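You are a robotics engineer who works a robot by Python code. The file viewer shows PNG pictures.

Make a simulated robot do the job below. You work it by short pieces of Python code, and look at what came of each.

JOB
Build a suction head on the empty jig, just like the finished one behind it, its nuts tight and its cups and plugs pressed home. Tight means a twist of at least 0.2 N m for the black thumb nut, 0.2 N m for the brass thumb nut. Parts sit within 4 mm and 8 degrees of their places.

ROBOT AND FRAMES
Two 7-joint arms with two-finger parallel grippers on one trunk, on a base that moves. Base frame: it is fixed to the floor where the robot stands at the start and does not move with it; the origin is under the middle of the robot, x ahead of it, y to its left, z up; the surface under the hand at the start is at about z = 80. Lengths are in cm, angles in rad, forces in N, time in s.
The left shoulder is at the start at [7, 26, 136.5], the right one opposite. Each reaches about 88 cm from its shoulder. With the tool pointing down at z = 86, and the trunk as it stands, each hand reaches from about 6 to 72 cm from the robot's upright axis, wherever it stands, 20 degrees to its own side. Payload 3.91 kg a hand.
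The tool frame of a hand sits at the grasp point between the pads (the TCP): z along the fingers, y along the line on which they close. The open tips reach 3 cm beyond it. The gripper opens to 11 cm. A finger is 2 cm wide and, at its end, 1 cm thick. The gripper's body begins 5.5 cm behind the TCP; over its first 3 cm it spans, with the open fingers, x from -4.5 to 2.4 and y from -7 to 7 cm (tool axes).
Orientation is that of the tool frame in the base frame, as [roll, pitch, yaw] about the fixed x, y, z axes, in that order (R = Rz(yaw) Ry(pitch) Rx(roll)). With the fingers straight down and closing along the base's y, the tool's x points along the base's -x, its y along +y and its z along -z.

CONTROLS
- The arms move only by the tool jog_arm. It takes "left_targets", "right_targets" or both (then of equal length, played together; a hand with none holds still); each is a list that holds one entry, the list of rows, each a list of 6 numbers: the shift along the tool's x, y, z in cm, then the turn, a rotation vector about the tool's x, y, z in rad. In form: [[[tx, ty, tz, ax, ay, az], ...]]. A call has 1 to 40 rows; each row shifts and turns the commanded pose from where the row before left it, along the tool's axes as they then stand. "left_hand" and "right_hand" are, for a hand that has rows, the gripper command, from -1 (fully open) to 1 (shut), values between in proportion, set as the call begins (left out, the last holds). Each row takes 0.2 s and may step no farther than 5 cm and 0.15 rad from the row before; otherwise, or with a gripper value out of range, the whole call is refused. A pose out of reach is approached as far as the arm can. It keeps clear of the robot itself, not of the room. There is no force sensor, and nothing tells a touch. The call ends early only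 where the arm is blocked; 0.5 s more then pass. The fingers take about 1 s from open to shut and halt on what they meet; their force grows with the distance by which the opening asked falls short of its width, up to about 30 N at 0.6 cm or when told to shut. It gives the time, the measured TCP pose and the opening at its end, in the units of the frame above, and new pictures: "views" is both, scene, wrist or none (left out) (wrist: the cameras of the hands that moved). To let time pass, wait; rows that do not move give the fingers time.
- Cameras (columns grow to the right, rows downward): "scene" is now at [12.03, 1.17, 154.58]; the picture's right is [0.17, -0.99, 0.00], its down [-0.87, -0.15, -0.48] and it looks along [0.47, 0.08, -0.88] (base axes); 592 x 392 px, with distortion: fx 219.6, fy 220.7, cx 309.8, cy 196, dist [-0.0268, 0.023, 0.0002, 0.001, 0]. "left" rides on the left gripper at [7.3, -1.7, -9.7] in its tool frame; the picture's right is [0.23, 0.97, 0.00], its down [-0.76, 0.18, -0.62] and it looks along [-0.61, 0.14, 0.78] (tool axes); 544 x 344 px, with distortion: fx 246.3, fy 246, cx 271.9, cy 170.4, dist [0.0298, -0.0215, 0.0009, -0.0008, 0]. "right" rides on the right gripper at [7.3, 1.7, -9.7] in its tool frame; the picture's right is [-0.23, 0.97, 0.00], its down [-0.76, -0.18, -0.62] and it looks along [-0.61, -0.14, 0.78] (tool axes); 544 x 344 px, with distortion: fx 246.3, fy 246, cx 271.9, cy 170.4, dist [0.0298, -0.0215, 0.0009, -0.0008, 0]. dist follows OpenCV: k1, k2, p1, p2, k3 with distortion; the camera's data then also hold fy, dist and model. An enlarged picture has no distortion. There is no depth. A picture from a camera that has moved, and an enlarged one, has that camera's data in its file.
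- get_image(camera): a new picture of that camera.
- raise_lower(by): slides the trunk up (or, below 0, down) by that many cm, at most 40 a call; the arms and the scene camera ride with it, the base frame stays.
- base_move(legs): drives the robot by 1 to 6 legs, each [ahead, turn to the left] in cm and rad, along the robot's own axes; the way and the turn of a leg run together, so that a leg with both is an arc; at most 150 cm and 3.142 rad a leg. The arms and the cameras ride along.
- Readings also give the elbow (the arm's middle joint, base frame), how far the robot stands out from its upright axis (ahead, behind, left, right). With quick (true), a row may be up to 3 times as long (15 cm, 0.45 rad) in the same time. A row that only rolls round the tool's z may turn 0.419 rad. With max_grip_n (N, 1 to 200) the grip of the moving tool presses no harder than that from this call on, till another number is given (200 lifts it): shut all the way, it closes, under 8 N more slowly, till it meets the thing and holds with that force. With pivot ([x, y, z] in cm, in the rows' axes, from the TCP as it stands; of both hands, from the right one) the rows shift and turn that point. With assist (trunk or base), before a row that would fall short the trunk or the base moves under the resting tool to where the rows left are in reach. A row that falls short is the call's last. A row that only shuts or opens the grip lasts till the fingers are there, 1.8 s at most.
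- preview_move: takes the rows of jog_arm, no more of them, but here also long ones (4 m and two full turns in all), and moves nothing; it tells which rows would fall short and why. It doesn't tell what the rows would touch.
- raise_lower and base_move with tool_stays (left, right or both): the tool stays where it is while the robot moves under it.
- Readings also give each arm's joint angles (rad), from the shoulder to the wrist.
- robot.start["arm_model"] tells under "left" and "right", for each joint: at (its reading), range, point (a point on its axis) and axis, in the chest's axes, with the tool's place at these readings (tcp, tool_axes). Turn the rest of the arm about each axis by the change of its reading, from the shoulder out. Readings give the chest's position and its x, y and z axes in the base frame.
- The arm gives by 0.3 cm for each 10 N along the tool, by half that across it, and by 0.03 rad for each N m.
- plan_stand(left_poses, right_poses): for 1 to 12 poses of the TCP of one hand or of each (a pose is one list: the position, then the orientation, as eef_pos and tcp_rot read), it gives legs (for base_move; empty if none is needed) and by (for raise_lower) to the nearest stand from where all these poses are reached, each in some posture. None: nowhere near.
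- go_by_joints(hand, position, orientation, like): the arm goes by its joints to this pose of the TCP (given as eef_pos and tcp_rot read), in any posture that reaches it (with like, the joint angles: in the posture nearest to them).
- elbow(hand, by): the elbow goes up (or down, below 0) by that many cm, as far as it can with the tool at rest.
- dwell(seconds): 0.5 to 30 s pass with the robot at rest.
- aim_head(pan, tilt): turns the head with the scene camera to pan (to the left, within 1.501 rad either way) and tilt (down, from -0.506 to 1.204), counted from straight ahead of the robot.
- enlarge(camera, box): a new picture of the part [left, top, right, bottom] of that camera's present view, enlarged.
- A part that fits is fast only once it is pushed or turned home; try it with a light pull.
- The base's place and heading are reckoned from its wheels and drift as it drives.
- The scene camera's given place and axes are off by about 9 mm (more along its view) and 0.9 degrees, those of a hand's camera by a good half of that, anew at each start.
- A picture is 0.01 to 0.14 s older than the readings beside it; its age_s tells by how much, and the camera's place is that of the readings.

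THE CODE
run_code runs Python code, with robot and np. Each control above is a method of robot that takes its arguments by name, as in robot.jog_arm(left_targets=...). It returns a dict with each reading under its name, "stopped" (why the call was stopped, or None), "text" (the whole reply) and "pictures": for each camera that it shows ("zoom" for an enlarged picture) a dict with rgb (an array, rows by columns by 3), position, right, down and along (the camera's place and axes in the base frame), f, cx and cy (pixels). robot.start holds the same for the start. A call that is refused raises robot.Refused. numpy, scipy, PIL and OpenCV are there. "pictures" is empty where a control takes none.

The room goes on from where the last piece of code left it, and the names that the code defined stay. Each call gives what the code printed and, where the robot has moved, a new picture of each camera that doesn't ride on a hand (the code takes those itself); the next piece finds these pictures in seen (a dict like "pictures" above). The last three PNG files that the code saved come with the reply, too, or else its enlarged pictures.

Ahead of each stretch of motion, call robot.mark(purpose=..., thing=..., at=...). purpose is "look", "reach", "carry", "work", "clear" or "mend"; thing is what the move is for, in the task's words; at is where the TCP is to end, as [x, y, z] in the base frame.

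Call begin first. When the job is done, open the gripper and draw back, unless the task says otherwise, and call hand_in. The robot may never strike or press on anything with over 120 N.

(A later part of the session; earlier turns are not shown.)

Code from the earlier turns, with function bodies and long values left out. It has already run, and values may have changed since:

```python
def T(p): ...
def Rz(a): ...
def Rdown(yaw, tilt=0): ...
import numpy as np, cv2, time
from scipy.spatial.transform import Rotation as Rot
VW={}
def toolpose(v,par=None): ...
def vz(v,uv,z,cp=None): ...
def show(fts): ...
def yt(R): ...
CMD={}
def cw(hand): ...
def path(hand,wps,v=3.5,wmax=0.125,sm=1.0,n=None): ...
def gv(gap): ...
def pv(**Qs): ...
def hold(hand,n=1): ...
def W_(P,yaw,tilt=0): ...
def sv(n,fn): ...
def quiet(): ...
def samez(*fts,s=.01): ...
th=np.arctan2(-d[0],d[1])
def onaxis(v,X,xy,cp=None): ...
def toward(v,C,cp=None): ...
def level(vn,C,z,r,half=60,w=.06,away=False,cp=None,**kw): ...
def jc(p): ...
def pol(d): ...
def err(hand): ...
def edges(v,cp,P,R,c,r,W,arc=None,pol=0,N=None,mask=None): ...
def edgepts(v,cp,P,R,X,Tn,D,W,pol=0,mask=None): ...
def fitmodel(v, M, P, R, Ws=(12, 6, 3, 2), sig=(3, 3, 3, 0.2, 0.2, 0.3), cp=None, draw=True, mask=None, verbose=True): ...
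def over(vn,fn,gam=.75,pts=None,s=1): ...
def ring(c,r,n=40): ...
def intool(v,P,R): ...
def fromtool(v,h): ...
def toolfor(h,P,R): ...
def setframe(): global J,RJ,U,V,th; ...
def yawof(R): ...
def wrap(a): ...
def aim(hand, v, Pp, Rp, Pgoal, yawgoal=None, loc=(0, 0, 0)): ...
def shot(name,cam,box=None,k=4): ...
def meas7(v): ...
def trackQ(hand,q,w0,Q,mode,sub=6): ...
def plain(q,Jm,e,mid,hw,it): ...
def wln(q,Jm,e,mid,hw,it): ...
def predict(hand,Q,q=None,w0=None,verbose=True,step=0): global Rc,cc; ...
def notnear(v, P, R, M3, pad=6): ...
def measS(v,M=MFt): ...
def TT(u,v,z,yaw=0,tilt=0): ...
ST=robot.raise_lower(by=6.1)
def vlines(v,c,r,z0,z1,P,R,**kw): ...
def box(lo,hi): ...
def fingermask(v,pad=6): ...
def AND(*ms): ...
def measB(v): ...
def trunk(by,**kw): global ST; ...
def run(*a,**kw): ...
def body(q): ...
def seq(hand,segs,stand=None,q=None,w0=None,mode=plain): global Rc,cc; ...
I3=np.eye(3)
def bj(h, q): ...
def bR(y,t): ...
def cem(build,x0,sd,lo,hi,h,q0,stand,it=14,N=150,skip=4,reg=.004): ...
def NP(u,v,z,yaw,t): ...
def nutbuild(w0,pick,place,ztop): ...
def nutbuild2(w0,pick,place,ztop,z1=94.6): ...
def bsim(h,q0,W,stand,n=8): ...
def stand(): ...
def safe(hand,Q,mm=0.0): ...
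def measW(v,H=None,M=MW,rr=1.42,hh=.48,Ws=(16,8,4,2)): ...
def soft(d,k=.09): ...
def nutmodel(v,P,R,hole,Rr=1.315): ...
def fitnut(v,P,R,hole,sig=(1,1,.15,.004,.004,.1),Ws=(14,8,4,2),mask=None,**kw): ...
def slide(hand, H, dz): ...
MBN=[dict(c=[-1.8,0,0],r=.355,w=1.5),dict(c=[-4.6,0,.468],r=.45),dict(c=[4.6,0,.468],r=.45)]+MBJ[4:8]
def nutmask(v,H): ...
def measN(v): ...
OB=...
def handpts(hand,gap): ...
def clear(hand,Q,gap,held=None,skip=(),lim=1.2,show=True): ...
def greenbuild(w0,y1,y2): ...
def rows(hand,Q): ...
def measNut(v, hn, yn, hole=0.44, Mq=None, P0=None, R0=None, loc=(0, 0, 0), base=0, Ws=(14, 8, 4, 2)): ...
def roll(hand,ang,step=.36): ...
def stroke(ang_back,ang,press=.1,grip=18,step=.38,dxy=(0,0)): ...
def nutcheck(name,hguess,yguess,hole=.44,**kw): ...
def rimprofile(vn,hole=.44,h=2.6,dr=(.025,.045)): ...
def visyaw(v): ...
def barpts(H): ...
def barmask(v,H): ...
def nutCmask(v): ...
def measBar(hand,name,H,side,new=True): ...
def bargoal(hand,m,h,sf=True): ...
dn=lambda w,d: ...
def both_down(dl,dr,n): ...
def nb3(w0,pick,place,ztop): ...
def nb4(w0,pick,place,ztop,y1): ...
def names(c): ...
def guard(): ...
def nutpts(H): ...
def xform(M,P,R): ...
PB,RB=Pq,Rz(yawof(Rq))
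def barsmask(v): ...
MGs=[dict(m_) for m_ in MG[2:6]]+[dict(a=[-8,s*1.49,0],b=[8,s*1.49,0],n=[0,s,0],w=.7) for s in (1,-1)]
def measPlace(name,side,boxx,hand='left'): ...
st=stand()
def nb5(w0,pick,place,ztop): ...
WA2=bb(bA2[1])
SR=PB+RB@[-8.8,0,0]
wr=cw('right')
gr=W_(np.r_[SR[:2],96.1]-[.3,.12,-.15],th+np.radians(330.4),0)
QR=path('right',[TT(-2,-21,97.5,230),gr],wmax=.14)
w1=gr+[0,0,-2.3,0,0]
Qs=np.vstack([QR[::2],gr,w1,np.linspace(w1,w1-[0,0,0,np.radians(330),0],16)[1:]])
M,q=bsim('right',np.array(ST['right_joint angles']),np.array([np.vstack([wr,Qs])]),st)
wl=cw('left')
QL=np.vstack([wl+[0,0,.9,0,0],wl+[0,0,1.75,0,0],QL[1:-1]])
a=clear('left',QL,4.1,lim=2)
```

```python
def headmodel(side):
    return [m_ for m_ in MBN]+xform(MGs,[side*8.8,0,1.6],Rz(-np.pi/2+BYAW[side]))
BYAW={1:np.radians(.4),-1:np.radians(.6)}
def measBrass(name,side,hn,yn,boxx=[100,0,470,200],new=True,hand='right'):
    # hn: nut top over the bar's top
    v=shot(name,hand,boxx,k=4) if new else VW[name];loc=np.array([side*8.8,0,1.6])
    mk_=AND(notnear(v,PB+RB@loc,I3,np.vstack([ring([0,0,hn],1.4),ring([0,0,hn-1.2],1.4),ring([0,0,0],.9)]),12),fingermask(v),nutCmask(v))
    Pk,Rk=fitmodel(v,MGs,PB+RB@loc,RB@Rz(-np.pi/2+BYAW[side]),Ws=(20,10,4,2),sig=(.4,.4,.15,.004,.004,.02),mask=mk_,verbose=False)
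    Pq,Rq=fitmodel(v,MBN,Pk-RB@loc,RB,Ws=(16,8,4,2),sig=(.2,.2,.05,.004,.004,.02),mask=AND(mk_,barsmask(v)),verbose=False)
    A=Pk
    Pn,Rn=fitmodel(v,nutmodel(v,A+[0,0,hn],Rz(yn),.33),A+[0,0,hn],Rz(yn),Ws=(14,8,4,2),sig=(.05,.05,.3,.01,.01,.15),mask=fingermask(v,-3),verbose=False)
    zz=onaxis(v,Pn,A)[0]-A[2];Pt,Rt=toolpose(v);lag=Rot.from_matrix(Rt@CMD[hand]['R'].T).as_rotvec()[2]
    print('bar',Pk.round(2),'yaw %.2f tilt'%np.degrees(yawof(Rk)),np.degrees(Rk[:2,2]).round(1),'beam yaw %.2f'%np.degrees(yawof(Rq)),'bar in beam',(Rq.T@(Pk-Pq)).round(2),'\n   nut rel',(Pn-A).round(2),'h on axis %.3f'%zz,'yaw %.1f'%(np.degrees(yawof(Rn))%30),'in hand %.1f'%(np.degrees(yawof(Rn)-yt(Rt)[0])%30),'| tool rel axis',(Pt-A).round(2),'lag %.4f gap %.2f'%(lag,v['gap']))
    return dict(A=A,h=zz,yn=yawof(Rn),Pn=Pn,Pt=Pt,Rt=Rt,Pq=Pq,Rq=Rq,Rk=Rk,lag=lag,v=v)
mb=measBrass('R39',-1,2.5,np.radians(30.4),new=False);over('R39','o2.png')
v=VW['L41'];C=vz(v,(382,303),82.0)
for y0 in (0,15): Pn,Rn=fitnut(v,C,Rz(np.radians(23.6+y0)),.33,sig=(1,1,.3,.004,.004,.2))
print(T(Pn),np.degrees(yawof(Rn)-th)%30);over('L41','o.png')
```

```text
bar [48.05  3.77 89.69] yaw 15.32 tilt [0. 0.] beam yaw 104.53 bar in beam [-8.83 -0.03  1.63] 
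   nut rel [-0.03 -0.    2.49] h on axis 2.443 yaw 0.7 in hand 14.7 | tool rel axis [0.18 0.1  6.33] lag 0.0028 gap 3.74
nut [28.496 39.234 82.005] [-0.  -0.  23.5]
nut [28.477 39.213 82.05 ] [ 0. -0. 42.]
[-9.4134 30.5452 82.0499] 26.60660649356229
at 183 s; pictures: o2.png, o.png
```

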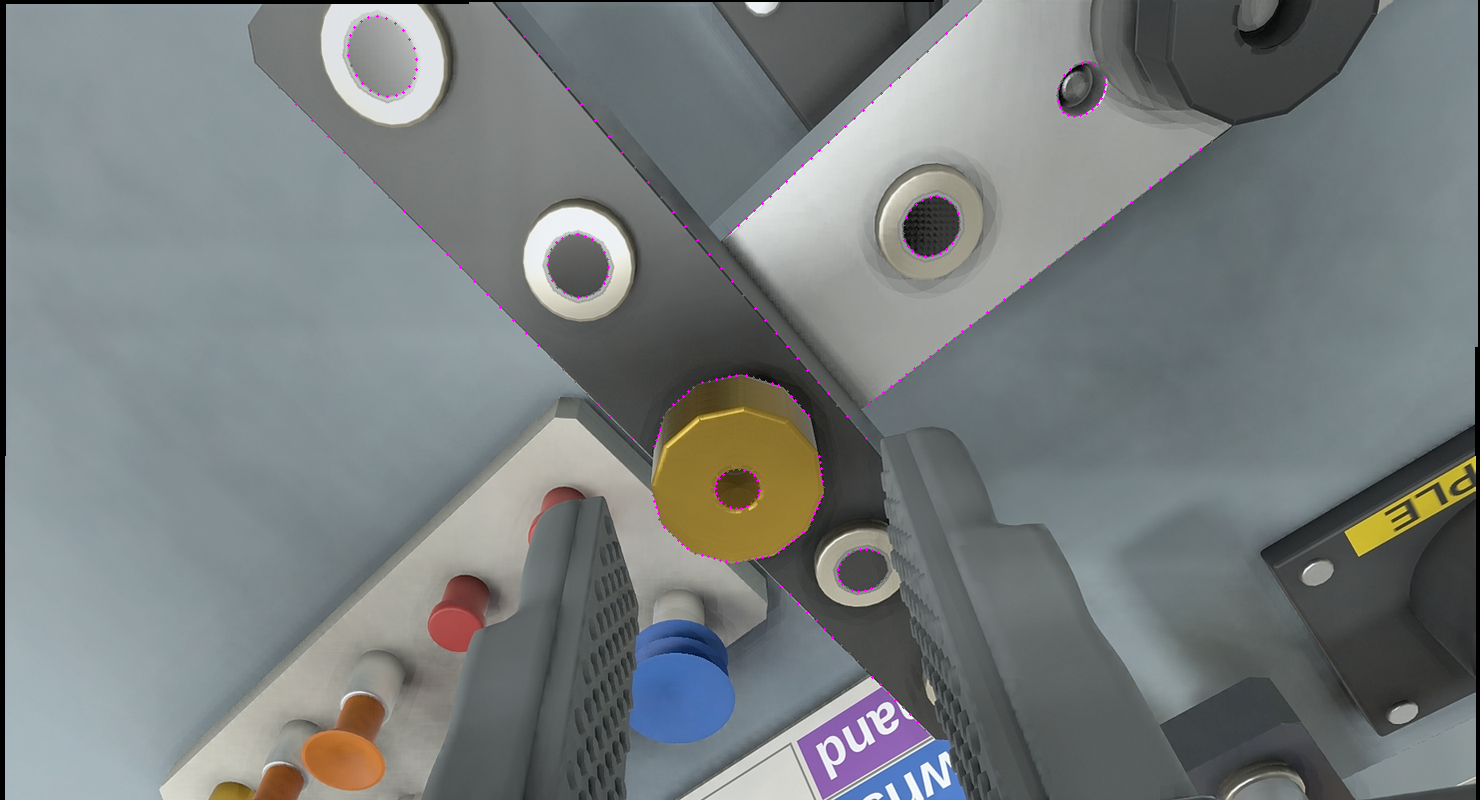

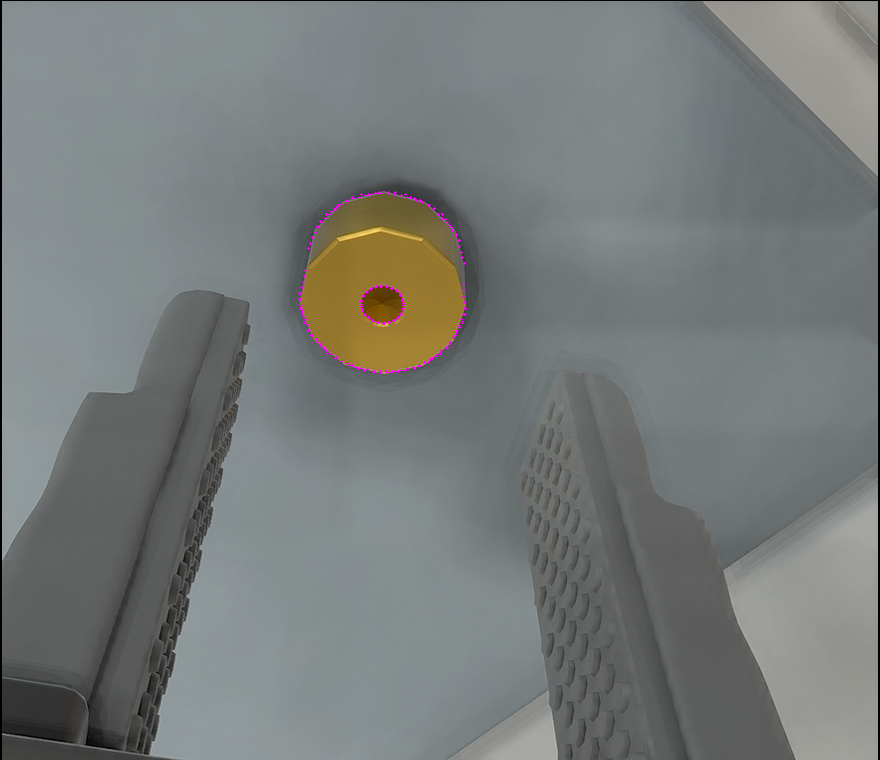

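```python
v=VW['L41'];Pn,Rn=fitnut(v,C,Rz(np.radians(23.6)),.33,sig=(1,1,.3,.004,.004,.2))
y1=23.1;t=.1;Rt=Rdown(th+np.radians(y1),t);Ptg=Pn+[0,0,-.6]-Rt@[0,0,2.3];wl=cw('left');gl=W_(wl[:3]+Ptg-toolpose(v)[0],th+np.radians(y1),t)
wr=cw('right');gr=wr.copy();gr[:3]+=soft(mb['A']+[0,0,mb['h']+1.85]-mb['Pt'],.05)
QL=path('left',[gl],v=1.2);QR=path('right',[gr],n=len(QL));print(QL[-1]-wl,QR[-1]-wr)
if safe('left',QL) and safe('right',QR):
    robot.mark(purpose='reach',thing='brass thumb nuts',at=list(gr[:3]))
    run(left=QL,right=QR)
    mb=measBrass('R40',-1,2.44,np.radians(30.7));over('R40','o2.png')
    v=shot('L42','left',[170,40,390,230],k=4);Pn,Rn=fitnut(v,Pn,Rn,.33,sig=(1,1,.3,.004,.004,.2),mask=fingermask(v,-3));H=intool(v,Pn,Rn);print(H[0],np.degrees(yawof(Rn)-yt(toolpose(v)[1])[0])%30);over('L42','o.png')
```

```text
nut [28.496 39.234 82.005] [-0.  -0.  23.5]
[ 0.0863 -0.2828 -3.3236 -0.0181  0.0046] [-0.1411 -0.0783 -2.0357  0.      0.    ]
  model: wall,body,j6,j5,j4,j7 [0.06 0.06 0.35 1.17 0.45 2.74] end q [-0.22  0.    0.07  1.8   0.2  -1.49  0.15] elbow [-42.  26. 105.]
preview {'left': 5} every row is in reach
  model: wall,body,j6,j5,j4,j7 [1.   0.42 1.8  0.5  0.68 0.28] end q [ 1.45  0.05 -2.28  1.64 -0.86 -0.16 -2.64] elbow [ -0. -26. 136.]
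preview {'right': 5} every row is in reach
left P [28.46 39.04 83.83] T [-9.48 30.38 83.83] err [-0.06  0.26  0.15] [-0.002 -0.004  0.002] gap 4.19 q [-0.222, -0.002, 0.082, 1.819, 0.201, -1.499, 0.14] elbowT [-42.  26. 105.]
right P [47.92  3.7  93.95] T [-0.1  -8.86 93.95] err [ 0.27  0.07 -0.26] [-0.003 -0.001  0.   ] gap 3.74 q [1.454, 0.054, -2.283, 1.628, -0.862, -0.157, -2.649] elbowT [  0. -27. 136.]
t 184.7 chest [3.15, 0.46, 142.66] stopped: None
bar [48.06  3.77 89.65] yaw 15.37 tilt [0. 0.] beam yaw 104.58 bar in beam [-8.82 -0.03  1.64] 
   nut rel [-0.03  0.    2.5 ] h on axis 2.455 yaw 0.6 in hand 14.7 | tool rel axis [-0.08 -0.11  4.32] lag 0.0018 gap 3.74
nut [28.541 39.193 82.068] [ 0.  -0.1 23.6]
[-0.0396  0.0475  1.7649] 14.989364868764167
at 185 s; pictures: scene, o2.png, o.png
```

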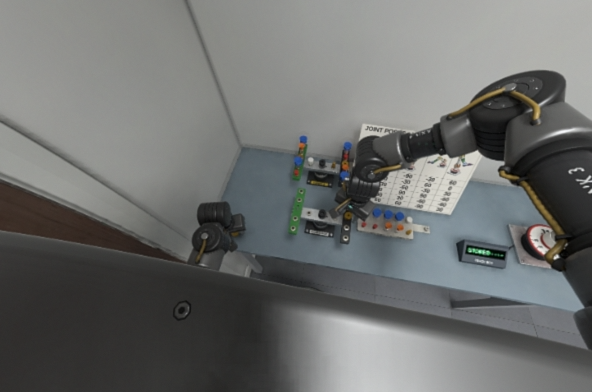

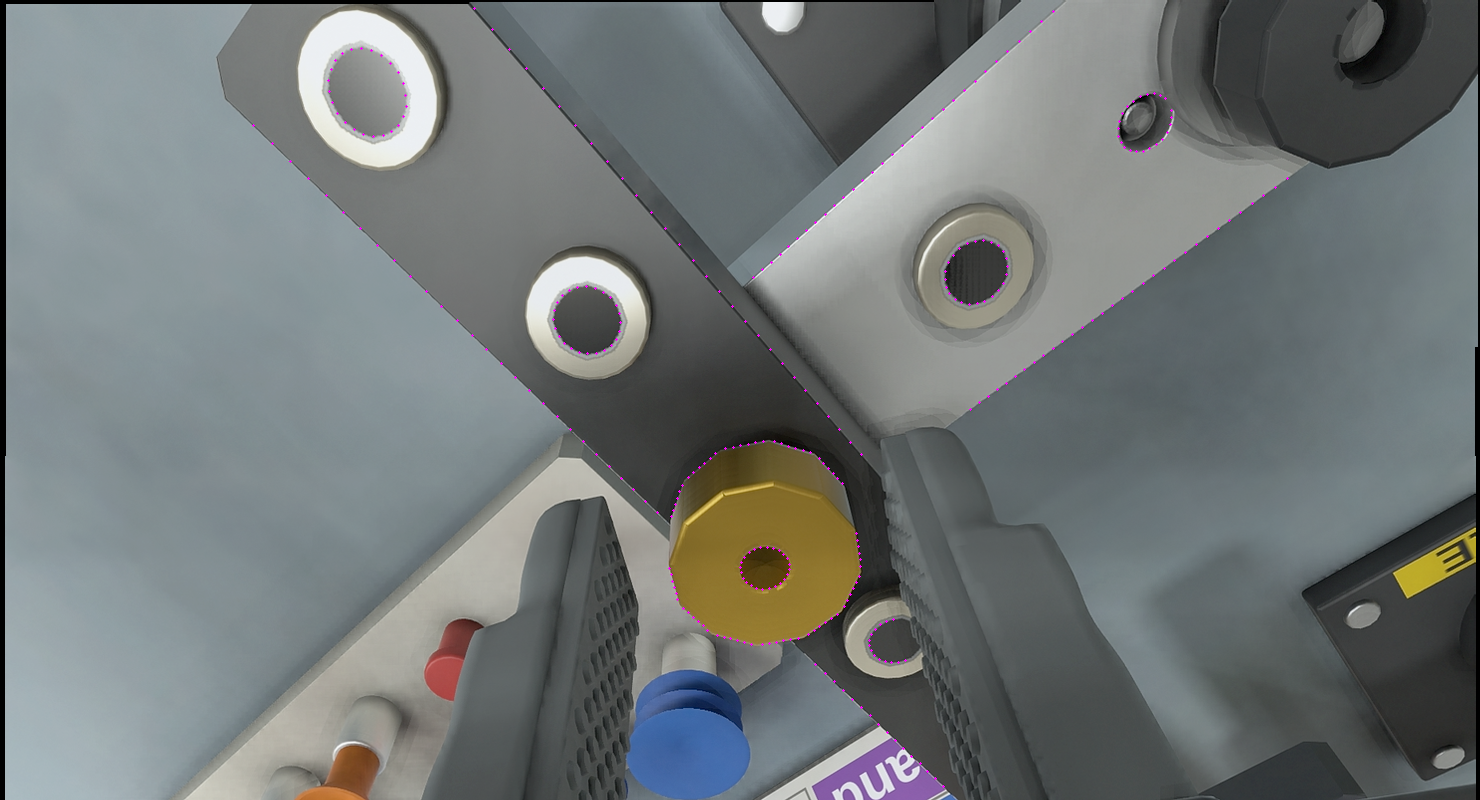

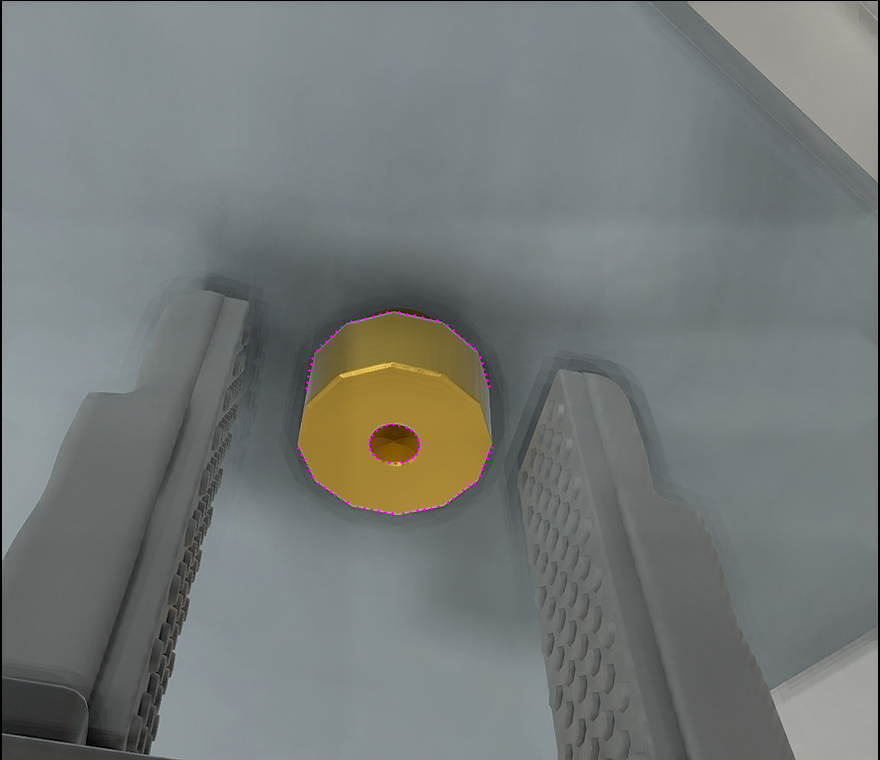

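```python
wr=cw('right');w1=wr+[.03,.06,0,0,0]
run(left=hold('left',3),right=np.array([w1]*3),lg=1,rg=1,max_grip_n=18)
mb=measBrass('R41',-1,2.45,np.radians(30.7))
robot.mark(purpose='work',thing='brass thumb nut',at=list(w1[:3]))
w=cw('right');w2=dn(w,.1);keep=dict(CMD['right']);CMD['right']=dict(w=w2);Qr=roll('right',-np.radians(300),.38);CMD['right']=keep
run(right=np.vstack([w2,Qr]))
mb=measBrass('R42',-1,2.37,np.radians(30.7));over('R42','o2.png')
```

```text
left P [28.38 38.97 83.82] T [-9.57 30.34 83.82] err [-0.14  0.19  0.14] [-0.002 -0.004  0.002] gap 2.43 q [-0.223, -0.002, 0.082, 1.82, 0.201, -1.497, 0.138] elbowT [-42.  26. 105.]
right P [48.06  3.74 94.05] T [ 0.05 -8.85 94.05] err [ 0.38  0.05 -0.16] [-0.003  0.001  0.   ] gap 2.42 q [1.456, 0.052, -2.281, 1.625, -0.862, -0.152, -2.651] elbowT [ -0. -26. 136.]
t 186.5 chest [3.16, 0.46, 142.66] stopped: None
bar [48.09  3.66 89.7 ] yaw 15.43 tilt [0. 0.] beam yaw 104.58 bar in beam [-8.82 -0.03  1.64] 
   nut rel [-0.03 -0.    2.51] h on axis 2.460 yaw 0.5 in hand 14.6 | tool rel axis [ 0.02 -0.01  4.37] lag 0.0009 gap 2.42
right P [47.94  3.76 94.07] T [-0.06 -8.8  94.07] err [ 0.26  0.07 -0.04] [-0.003  0.001 -0.001] gap 2.42 q [1.204, 0.18, -1.834, 1.548, -1.234, -0.353, 2.381] elbowT [ -3. -31. 128.]
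t 190.1 chest [3.02, 0.52, 142.95] stopped: None
bar [47.97  3.69 89.74] yaw 14.78 tilt [0. 0.] beam yaw 104.16 bar in beam [-8.84 -0.02  1.62] 
   nut rel [-0.04  0.01  2.44] h on axis 2.397 yaw 28.6 in hand 12.8 | tool rel axis [-0.01  0.06  4.28] lag 0.0002 gap 2.42
at 190 s; pictures: scene, o2.png
```

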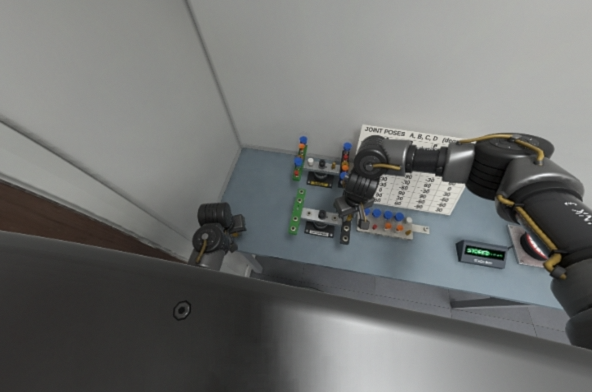

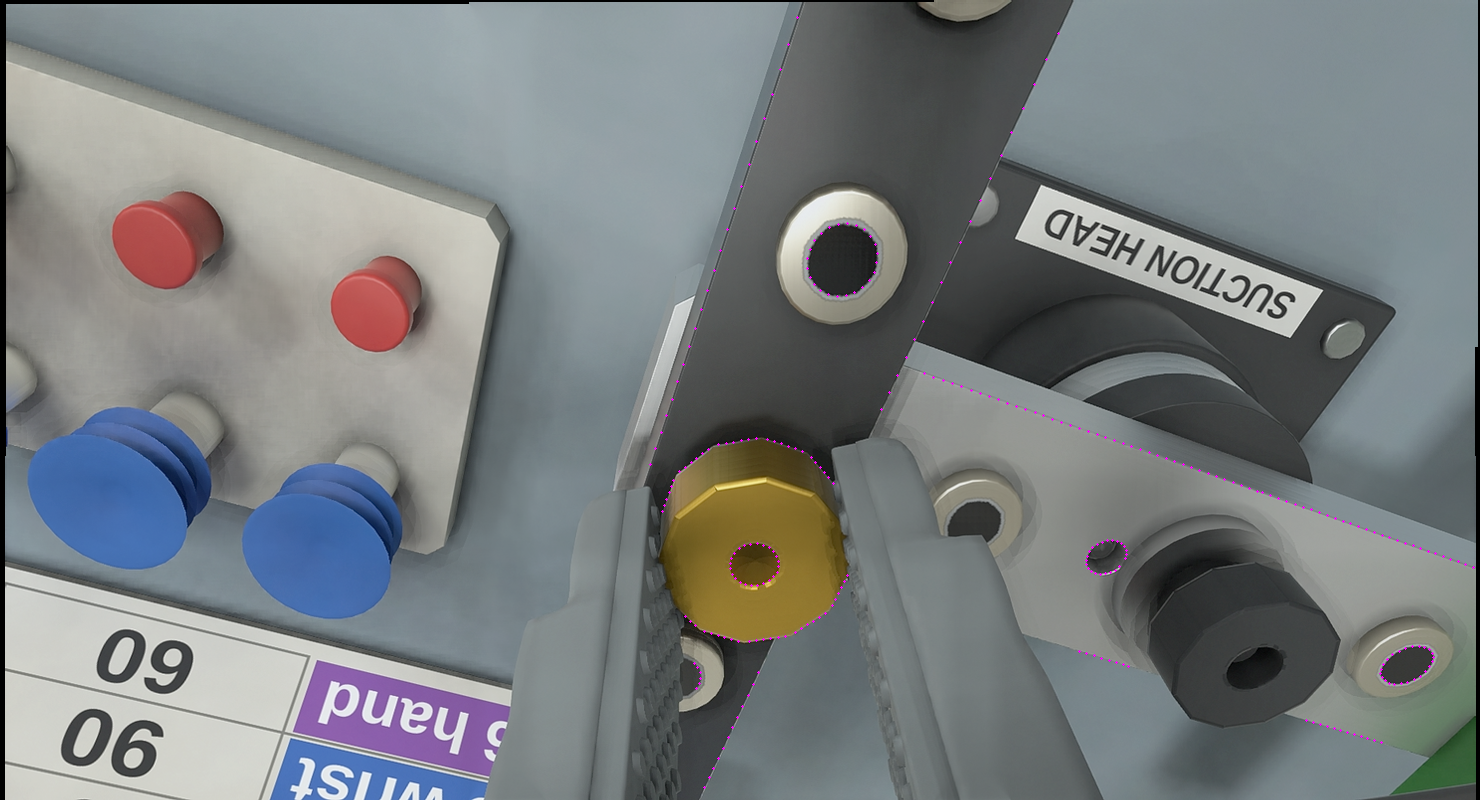

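```python
k=43;first=True
while mb['h']>2.14 and k<47:
    stroke(298 if first else 330,313 if first else 330,press=.085);first=False
    mb=measBrass('R%d'%k,-1,mb['h']-.09,mb['yn']+np.radians(-13 if k==43 else 0));k+=1
    if abs(mb['lag'])>.008: break
over('R%d'%(k-1),'o2.png')
```

```text
right P [47.92  3.69 93.76] T [-0.1  -8.87 93.76] err [ 0.24  0.   -0.27] [-0.003 -0.002  0.   ] gap 2.53 q [1.157, 0.192, -1.754, 1.534, -1.293, -0.398, 2.615] elbowT [ -3. -31. 127.]
t 198.9 chest [3.1, 0.41, 142.72] stopped: None
bar [48.01  3.75 89.79] yaw 15.44 tilt [0. 0.] beam yaw 104.80 bar in beam [-8.83 -0.02  1.64] 
   nut rel [-0.04  0.01  2.35] h on axis 2.293 yaw 16.5 in hand 15.7 | tool rel axis [-0.01  0.05  4.05] lag 0.0008 gap 2.53
right P [48.1   3.78 93.78] T [ 0.1  -8.83 93.78] err [ 0.42  0.09 -0.16] [-0.001 -0.006 -0.001] gap 2.42 q [1.159, 0.19, -1.759, 1.532, -1.288, -0.4, 2.615] elbowT [ -3. -31. 127.]
t 208.3 chest [3.17, 0.36, 142.87] stopped: None
bar [48.06  3.78 89.74] yaw 15.08 tilt [0. 0.] beam yaw 104.51 bar in beam [-8.83 -0.02  1.63] 
   nut rel [-0.03 -0.01  2.25] h on axis 2.199 yaw 13.1 in hand 12.4 | tool rel axis [0.01 0.04 4.09] lag -0.0011 gap 2.42
right P [48.    3.89 93.67] T [ 0.03 -8.69 93.67] err [ 0.32  0.2  -0.19] [-0.006 -0.001  0.004] gap 2.36 q [1.168, 0.185, -1.772, 1.531, -1.281, -0.387, 2.615] elbowT [ -3. -31. 127.]
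t 217.9 chest [3.28, 0.44, 142.66] stopped: None
bar [48.15  3.8  89.86] yaw 16.06 tilt [-0.  0.] beam yaw 105.60 bar in beam [-8.81 -0.03  1.65] 
   nut rel [-0.05  0.01  2.18] h on axis 2.118 yaw 22.4 in hand 21.4 | tool rel axis [-0.09  0.01  3.88] lag 0.0039 gap 2.36
at 218 s; pictures: scene, o2.png
```

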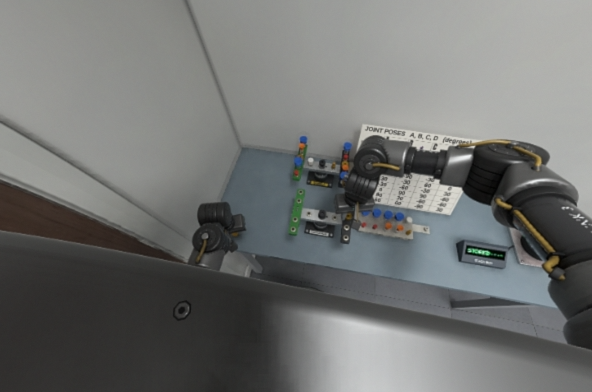

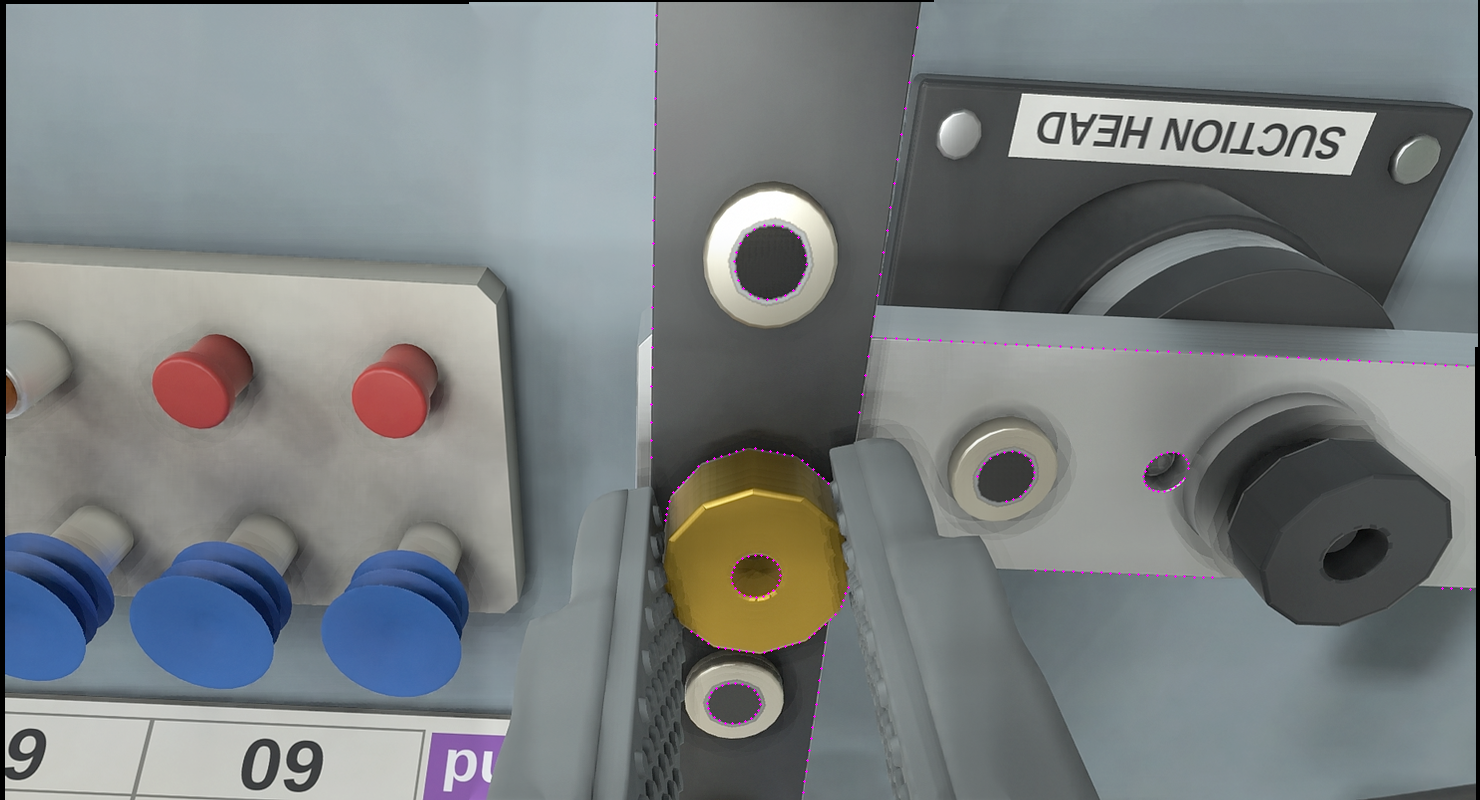

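```python
run(right=roll('right',-np.radians(10),.1))
mb=measBrass('R46',-1,mb['h'],mb['yn']-np.radians(5));over('R46','o2.png')
```

```text
right P [48.07  3.75 93.67] T [ 0.06 -8.85 93.67] err [ 0.39  0.06 -0.19] [-0.006 -0.     0.006] gap 2.36 q [1.148, 0.188, -1.74, 1.524, -1.306, -0.405, 2.777] elbowT [ -3. -31. 127.]
t 218.7 chest [3.13, 0.32, 142.68] stopped: None
bar [48.16  3.74 89.8 ] yaw 15.84 tilt [0. 0.] beam yaw 105.38 bar in beam [-8.81 -0.03  1.65] 
   nut rel [-0.05  0.01  2.18] h on axis 2.115 yaw 13.0 in hand 21.9 | tool rel axis [-0.09  0.02  3.87] lag 0.0043 gap 2.36
at 219 s; pictures: scene, o2.png
```

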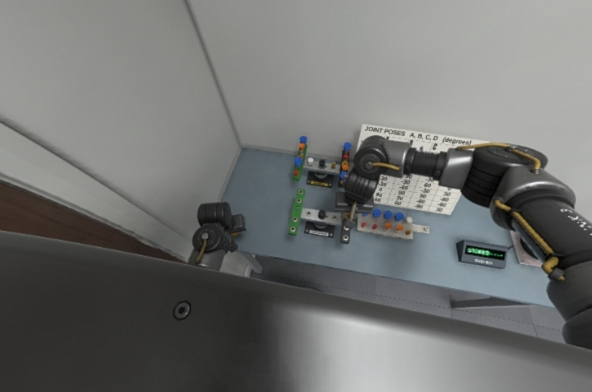

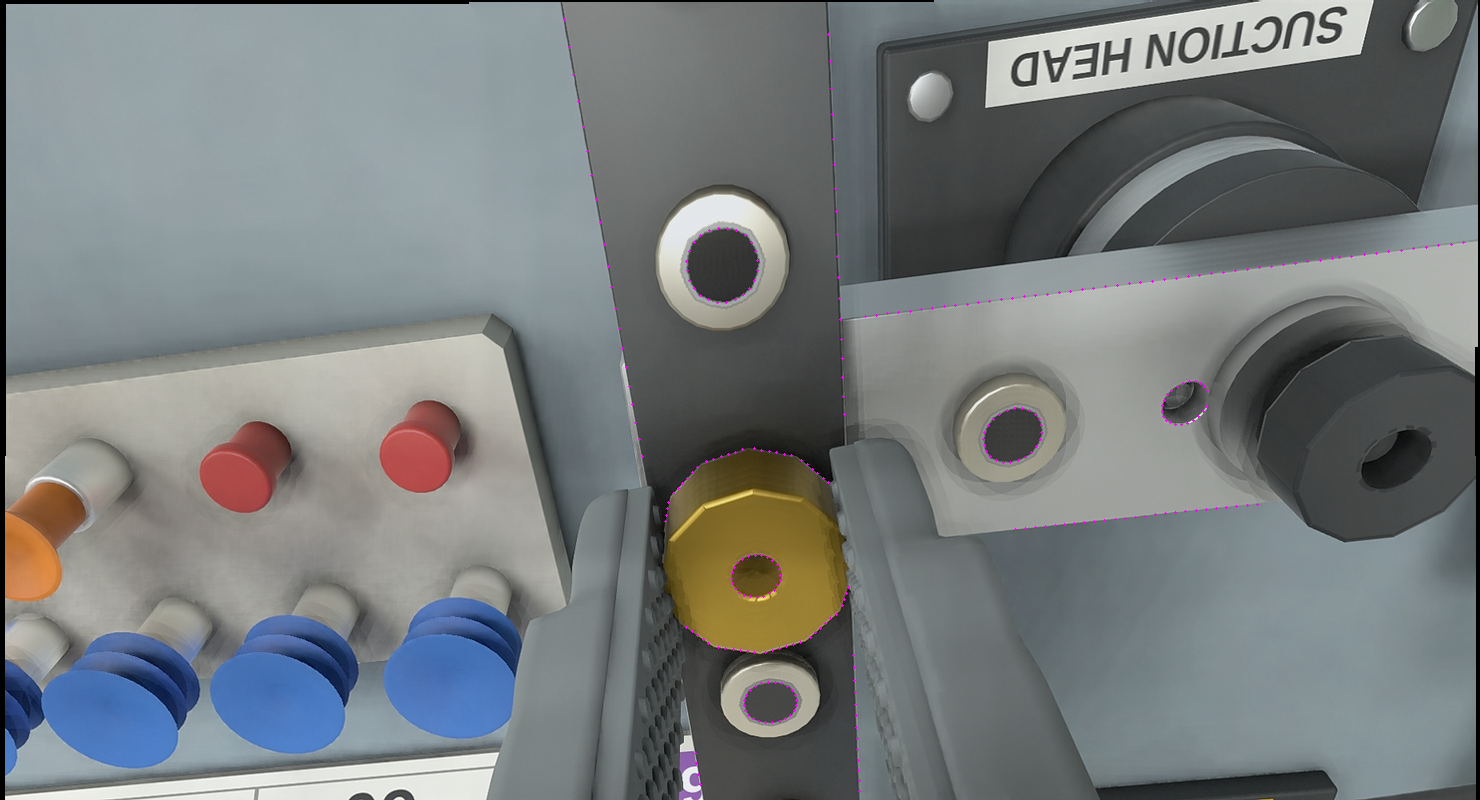

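```python
stroke(330+6.9,60,press=.03);k=47
mb=measBrass('R%d'%k,-1,mb['h'],mb['yn']);k+=1
while abs(mb['lag'])<.006 and abs(np.degrees(mb['yn']-yt(mb['Rt'])[0])%30-15)<4 and np.degrees(cw('right')[3]-th)>80:
    Q=roll('right',-np.radians(90),.38);Q[:,2]-=.02;run(right=Q)
    mb=measBrass('R%d'%k,-1,mb['h']-.02,mb['yn']);k+=1
over('R%d'%(k-1),'o2.png');print(np.degrees(cw('right')[3]-th))
```

```text
right P [48.13  3.85 93.6 ] T [ 0.14 -8.77 93.6 ] err [ 0.45  0.16 -0.23] [-0.005 -0.003 -0.001] gap 2.54 q [1.346, 0.112, -2.103, 1.576, -1.021, -0.229, -1.908] elbowT [ -1. -28. 133.]
t 225.8 chest [3.17, 0.45, 142.8] stopped: None
bar [48.17  3.8  89.7 ] yaw 15.83 tilt [ 0. -0.] beam yaw 105.05 bar in beam [-8.81 -0.06  1.61] 
   nut rel [-0.04 -0.01  2.14] h on axis 2.133 yaw 12.6 in hand 15.0 | tool rel axis [-0.05  0.01  3.89] lag -0.0011 gap 2.54
right P [48.18  3.87 93.58] T [ 0.2  -8.76 93.58] err [ 0.5   0.18 -0.23] [-0.003  0.001 -0.   ] gap 2.55 q [1.187, 0.182, -1.813, 1.529, -1.246, -0.365, -0.463] elbowT [ -3. -30. 128.]
t 227.4 chest [3.18, 0.43, 142.8] stopped: None
bar [48.23  3.77 89.72] yaw 16.53 tilt [0. 0.] beam yaw 105.95 bar in beam [-8.82 -0.07  1.62] 
   nut rel [-0.05 -0.    2.13] h on axis 2.210 yaw 12.9 in hand 15.1 | tool rel axis [-0.05  0.01  3.88] lag 0.0002 gap 2.55
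right P [48.06  3.67 93.53] T [ 0.03 -8.92 93.53] err [ 0.38 -0.02 -0.26] [-0.006 -0.001  0.008] gap 2.42 q [1.192, 0.183, -1.826, 1.538, -1.239, -0.363, 1.107] elbowT [ -3. -31. 128.]
t 229.3 chest [3.05, 0.35, 142.9] stopped: None
bar [48.    3.84 89.73] yaw 14.66 tilt [0.1 0.1] beam yaw 104.30 bar in beam [-8.81 -0.04  1.6 ] 
   nut rel [-0.04  0.01  2.12] h on axis 2.158 yaw 9.6 in hand 11.5 | tool rel axis [ 0.08 -0.22  3.86] lag 0.0079 gap 2.42
102.29999999999994
at 229 s; pictures: scene, o2.png
```

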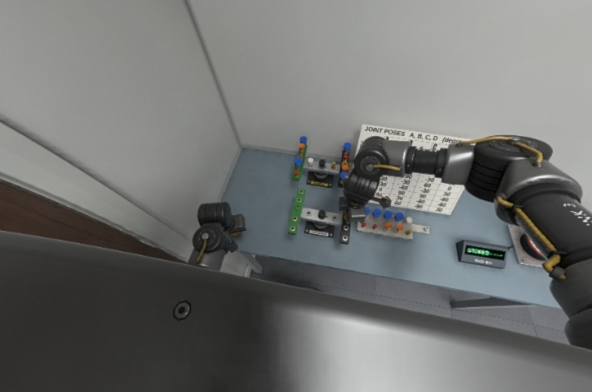

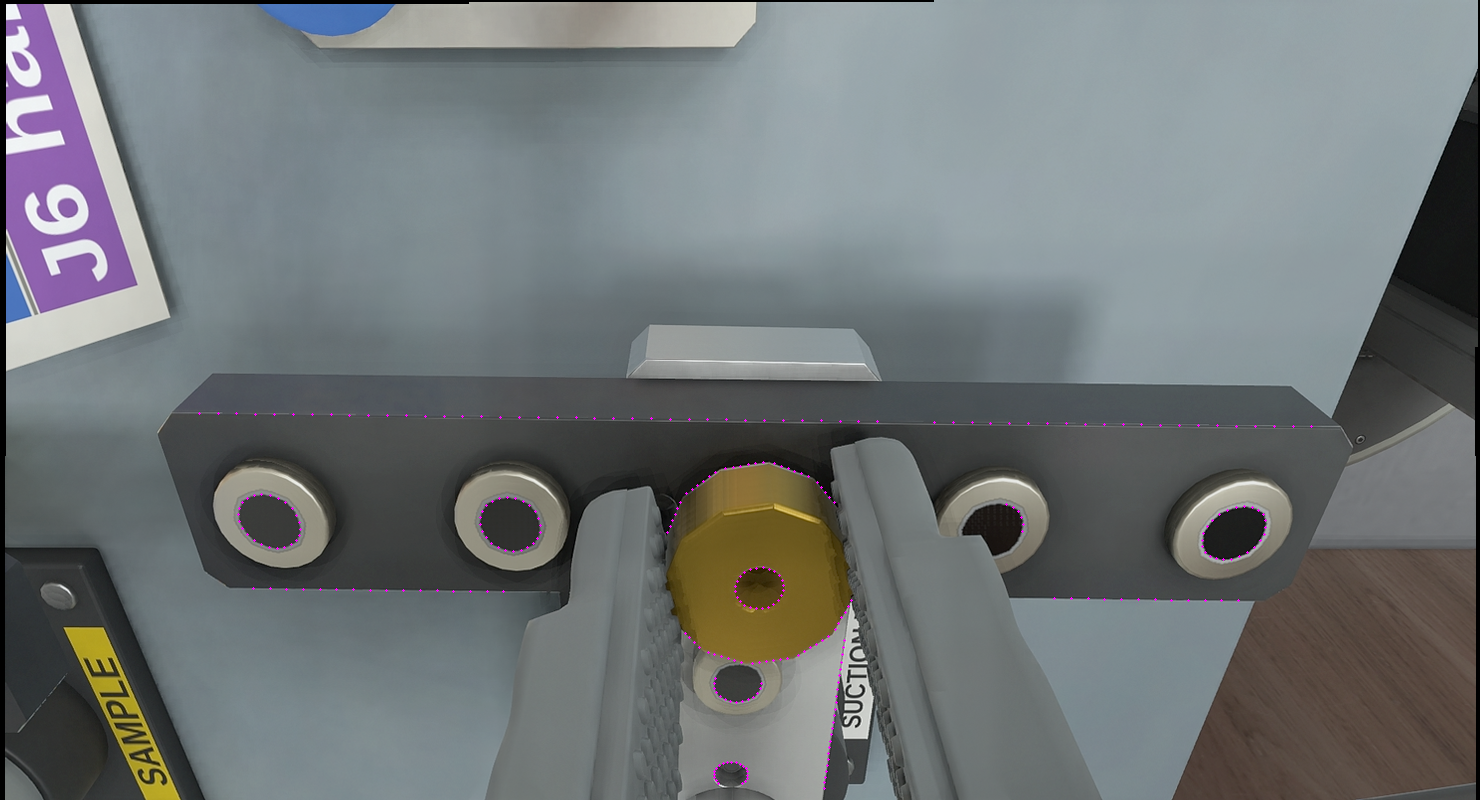

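```python
run(right=np.vstack([hold('right',2),roll('right',-np.radians(8),.07)]),rg=1,max_grip_n=200)
mb=measBrass('R50',-1,2.1,mb['yn'])
run(right=roll('right',-np.radians(8),.07))
mb=measBrass('R51',-1,2.1,mb['yn']);over('R51','o2.png')
```

```text
right P [48.04  3.68 93.54] T [ 0.01 -8.91 93.54] err [ 0.36 -0.01 -0.25] [-0.01  -0.001  0.015] gap 2.37 q [1.178, 0.183, -1.799, 1.531, -1.26, -0.375, 1.23] elbowT [ -3. -31. 128.]
t 230.5 chest [3.03, 0.31, 142.9] stopped: None
bar [47.97  3.78 89.71] yaw 14.60 tilt [0.1 0.1] beam yaw 104.31 bar in beam [-8.79 -0.04  1.61] 
   nut rel [-0.04  0.01  2.12] h on axis 2.155 yaw 2.2 in hand 11.7 | tool rel axis [ 0.05 -0.22  3.86] lag 0.0146 gap 2.37
right P [47.94  3.59 93.49] T [-0.11 -8.97 93.49] err [ 0.26 -0.1  -0.3 ] [-0.005 -0.004  0.014] gap 2.37 q [1.18, 0.187, -1.799, 1.538, -1.26, -0.377, 1.375] elbowT [ -3. -31. 128.]
t 231.3 chest [2.98, 0.38, 142.66] stopped: None
bar [47.98  3.77 89.66] yaw 14.82 tilt [0. 0.] beam yaw 104.44 bar in beam [-8.82 -0.04  1.6 ] 
   nut rel [-0.04  0.01  2.11] h on axis 2.129 yaw 24.6 in hand 12.1 | tool rel axis [ 0.   -0.25  3.86] lag 0.0141 gap 2.37
at 231 s; pictures: scene, o2.png
```

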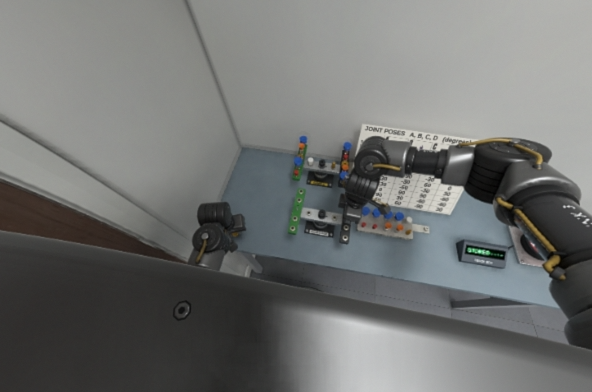

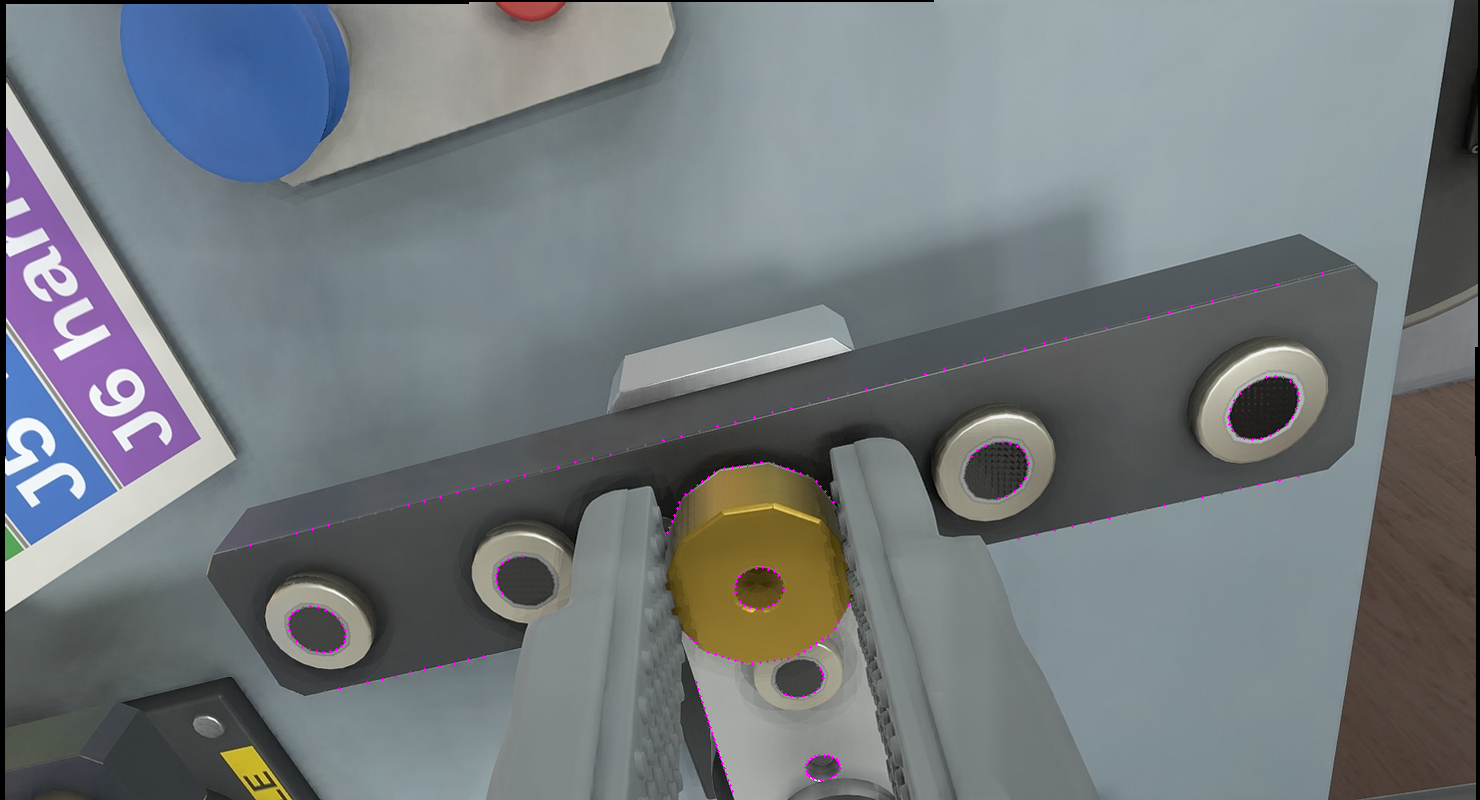

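```python
run(right=roll('right',-np.radians(14),.07))
mb=measBrass('R52',-1,2.1,mb['yn']-np.radians(8));over('R52','o2.png');print(np.degrees(cw('right')[3]-th))
```

```text
right P [47.96  3.63 93.53] T [-0.08 -8.93 93.53] err [ 0.28 -0.06 -0.26] [-0.008 -0.     0.018] gap 2.37 q [1.197, 0.178, -1.836, 1.532, -1.234, -0.351, 1.623] elbowT [ -3. -30. 128.]
t 232.4 chest [3.15, 0.37, 142.85] stopped: None
bar [47.96  3.79 89.68] yaw 14.76 tilt [0.1 0. ] beam yaw 104.46 bar in beam [-8.81 -0.04  1.6 ] 
   nut rel [-0.03  0.01  2.12] h on axis 2.130 yaw 10.8 in hand 12.1 | tool rel axis [-0.04 -0.24  3.87] lag 0.0178 gap 2.37
72.29999999999994
at 232 s; pictures: scene, o2.png
```

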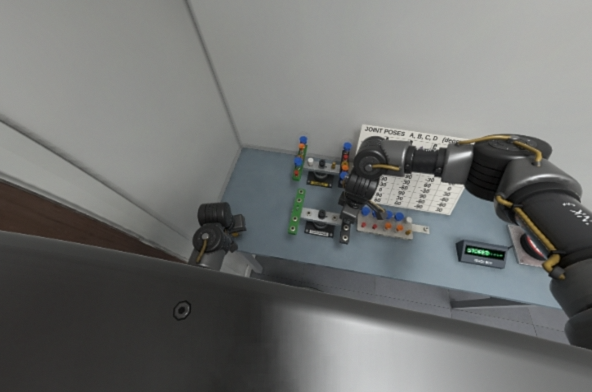

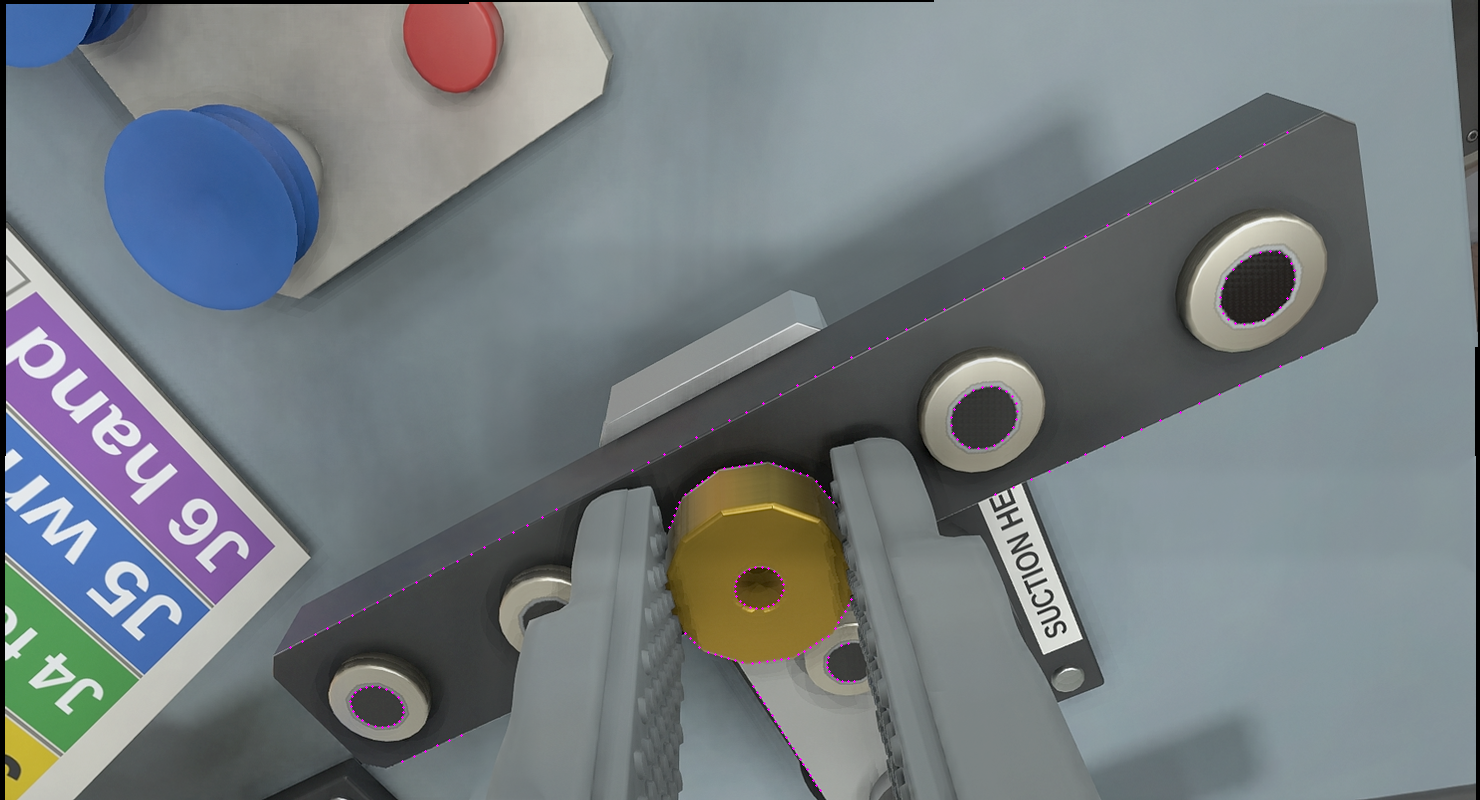

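```python
robot.mark(purpose='clear',thing='brass thumb nut',at=list(cw('right')[:3]+[0,0,3]))
run(right=hold('right'),rg=gv(3.8))
mb=measBrass('R53',-1,2.1,mb['yn']);PB=mb['Pq']*[1,1,0]+[0,0,88.07];RB=Rz(yawof(mb['Rq']));BYAW[-1]=yawof(mb['Rk'])-yawof(RB)+np.pi/2
OB['nutR']=('c',0,-8.8,1.32,91.8);OB.pop('studR');OB.pop('pinR');OB.pop('pinL')
v=shot('L43','left',[210,90,350,210],k=5);Pn,Rn=fitnut(v,Pn,Rn,.33,sig=(.3,.3,.1,.01,.01,.1),mask=fingermask(v,-3));HN=intool(v,Pn,Rn);print(HN[0])
SL=PB+RB@[8.8,0,0];wl=cw('left');t=wl[4];y2=np.radians(15)
Rt=Rdown(th+y2,t);Pt=SL+[0,0,3+.9+2.05]-Rt@HN[0];gl=W_(Pt-[-.1,.2,.1],th+y2,t);print(T(Pt))
QL=path('left',[wl+[0,0,2.4,0,0],TT(-2.5,20.5,93.5,5,t),TT(-1,13,95.8,10,t),gl]);print(len(QL))
OB.pop('n2');c=clear('left',QL,2.6,held=nutpts(HN),lim=2.5);ok=safe('left',QL);print(ok)
wr=cw('right');QR=path('right',[wr+[0,0,3.2,0,0],TT(-1,-12,98,150)],n=len(QL));clear('right',QR,3.8);safe('right',QR);pv(left=QL,right=QR)
```

```text
right P [48.2   3.84 93.58] T [ 0.21 -8.79 93.58] err [ 0.52  0.15 -0.21] [ 0.002 -0.002  0.005] gap 3.77 q [1.196, 0.183, -1.833, 1.539, -1.225, -0.36, 1.63] elbowT [ -3. -31. 128.]
t 233.2 chest [3.05, 0.48, 142.85] stopped: None
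bar [48.05  3.88 89.69] yaw 15.11 tilt [-0.  0.] beam yaw 104.70 bar in beam [-8.82 -0.04  1.59] 
   nut rel [-0.04  0.01  2.1 ] h on axis 2.111 yaw 10.7 in hand 12.7 | tool rel axis [ 0.14 -0.05  3.9 ] lag 0.0055 gap 3.77
nut [28.587 39.215 82.066] [ 0.1 -0.5 24.3]
[-0.1186 -0.0044  1.7354]
[-0.0284  8.8303 95.7349]
10
  near: [('studL', 0.89, 'row 8', 'held'), ('green', 1.76, 'row 9', 'held')]
  model: wall,body,j6,j5,j4,j7 [0.03 0.07 0.07 1.17 0.43 2.21] end q [ 0.2   0.02 -0.58  1.78  0.15 -1.88  0.71] elbow [-27.  25. 106.]
preview {'left': 10} every row is in reach
True
  near: [('blackbar', 1.15, 'row 0', 'hand'), ('nutR', 0.27, 'row 0', 'hand')]
  model: wall,body,j6,j5,j4,j7 [1.   0.56 1.6  0.1  0.6  1.23] end q [ 1.37  0.25 -1.97  1.77 -1.16 -0.27  0.44] elbow [ -1. -33. 134.]
preview {'right': 10} every row is in reach
preview {'left': 10, 'right': 10} every row is in reach
at 233 s; pictures: scene, 1109_zoom.png, 1110_zoom.png, 1111_zoom.png
```

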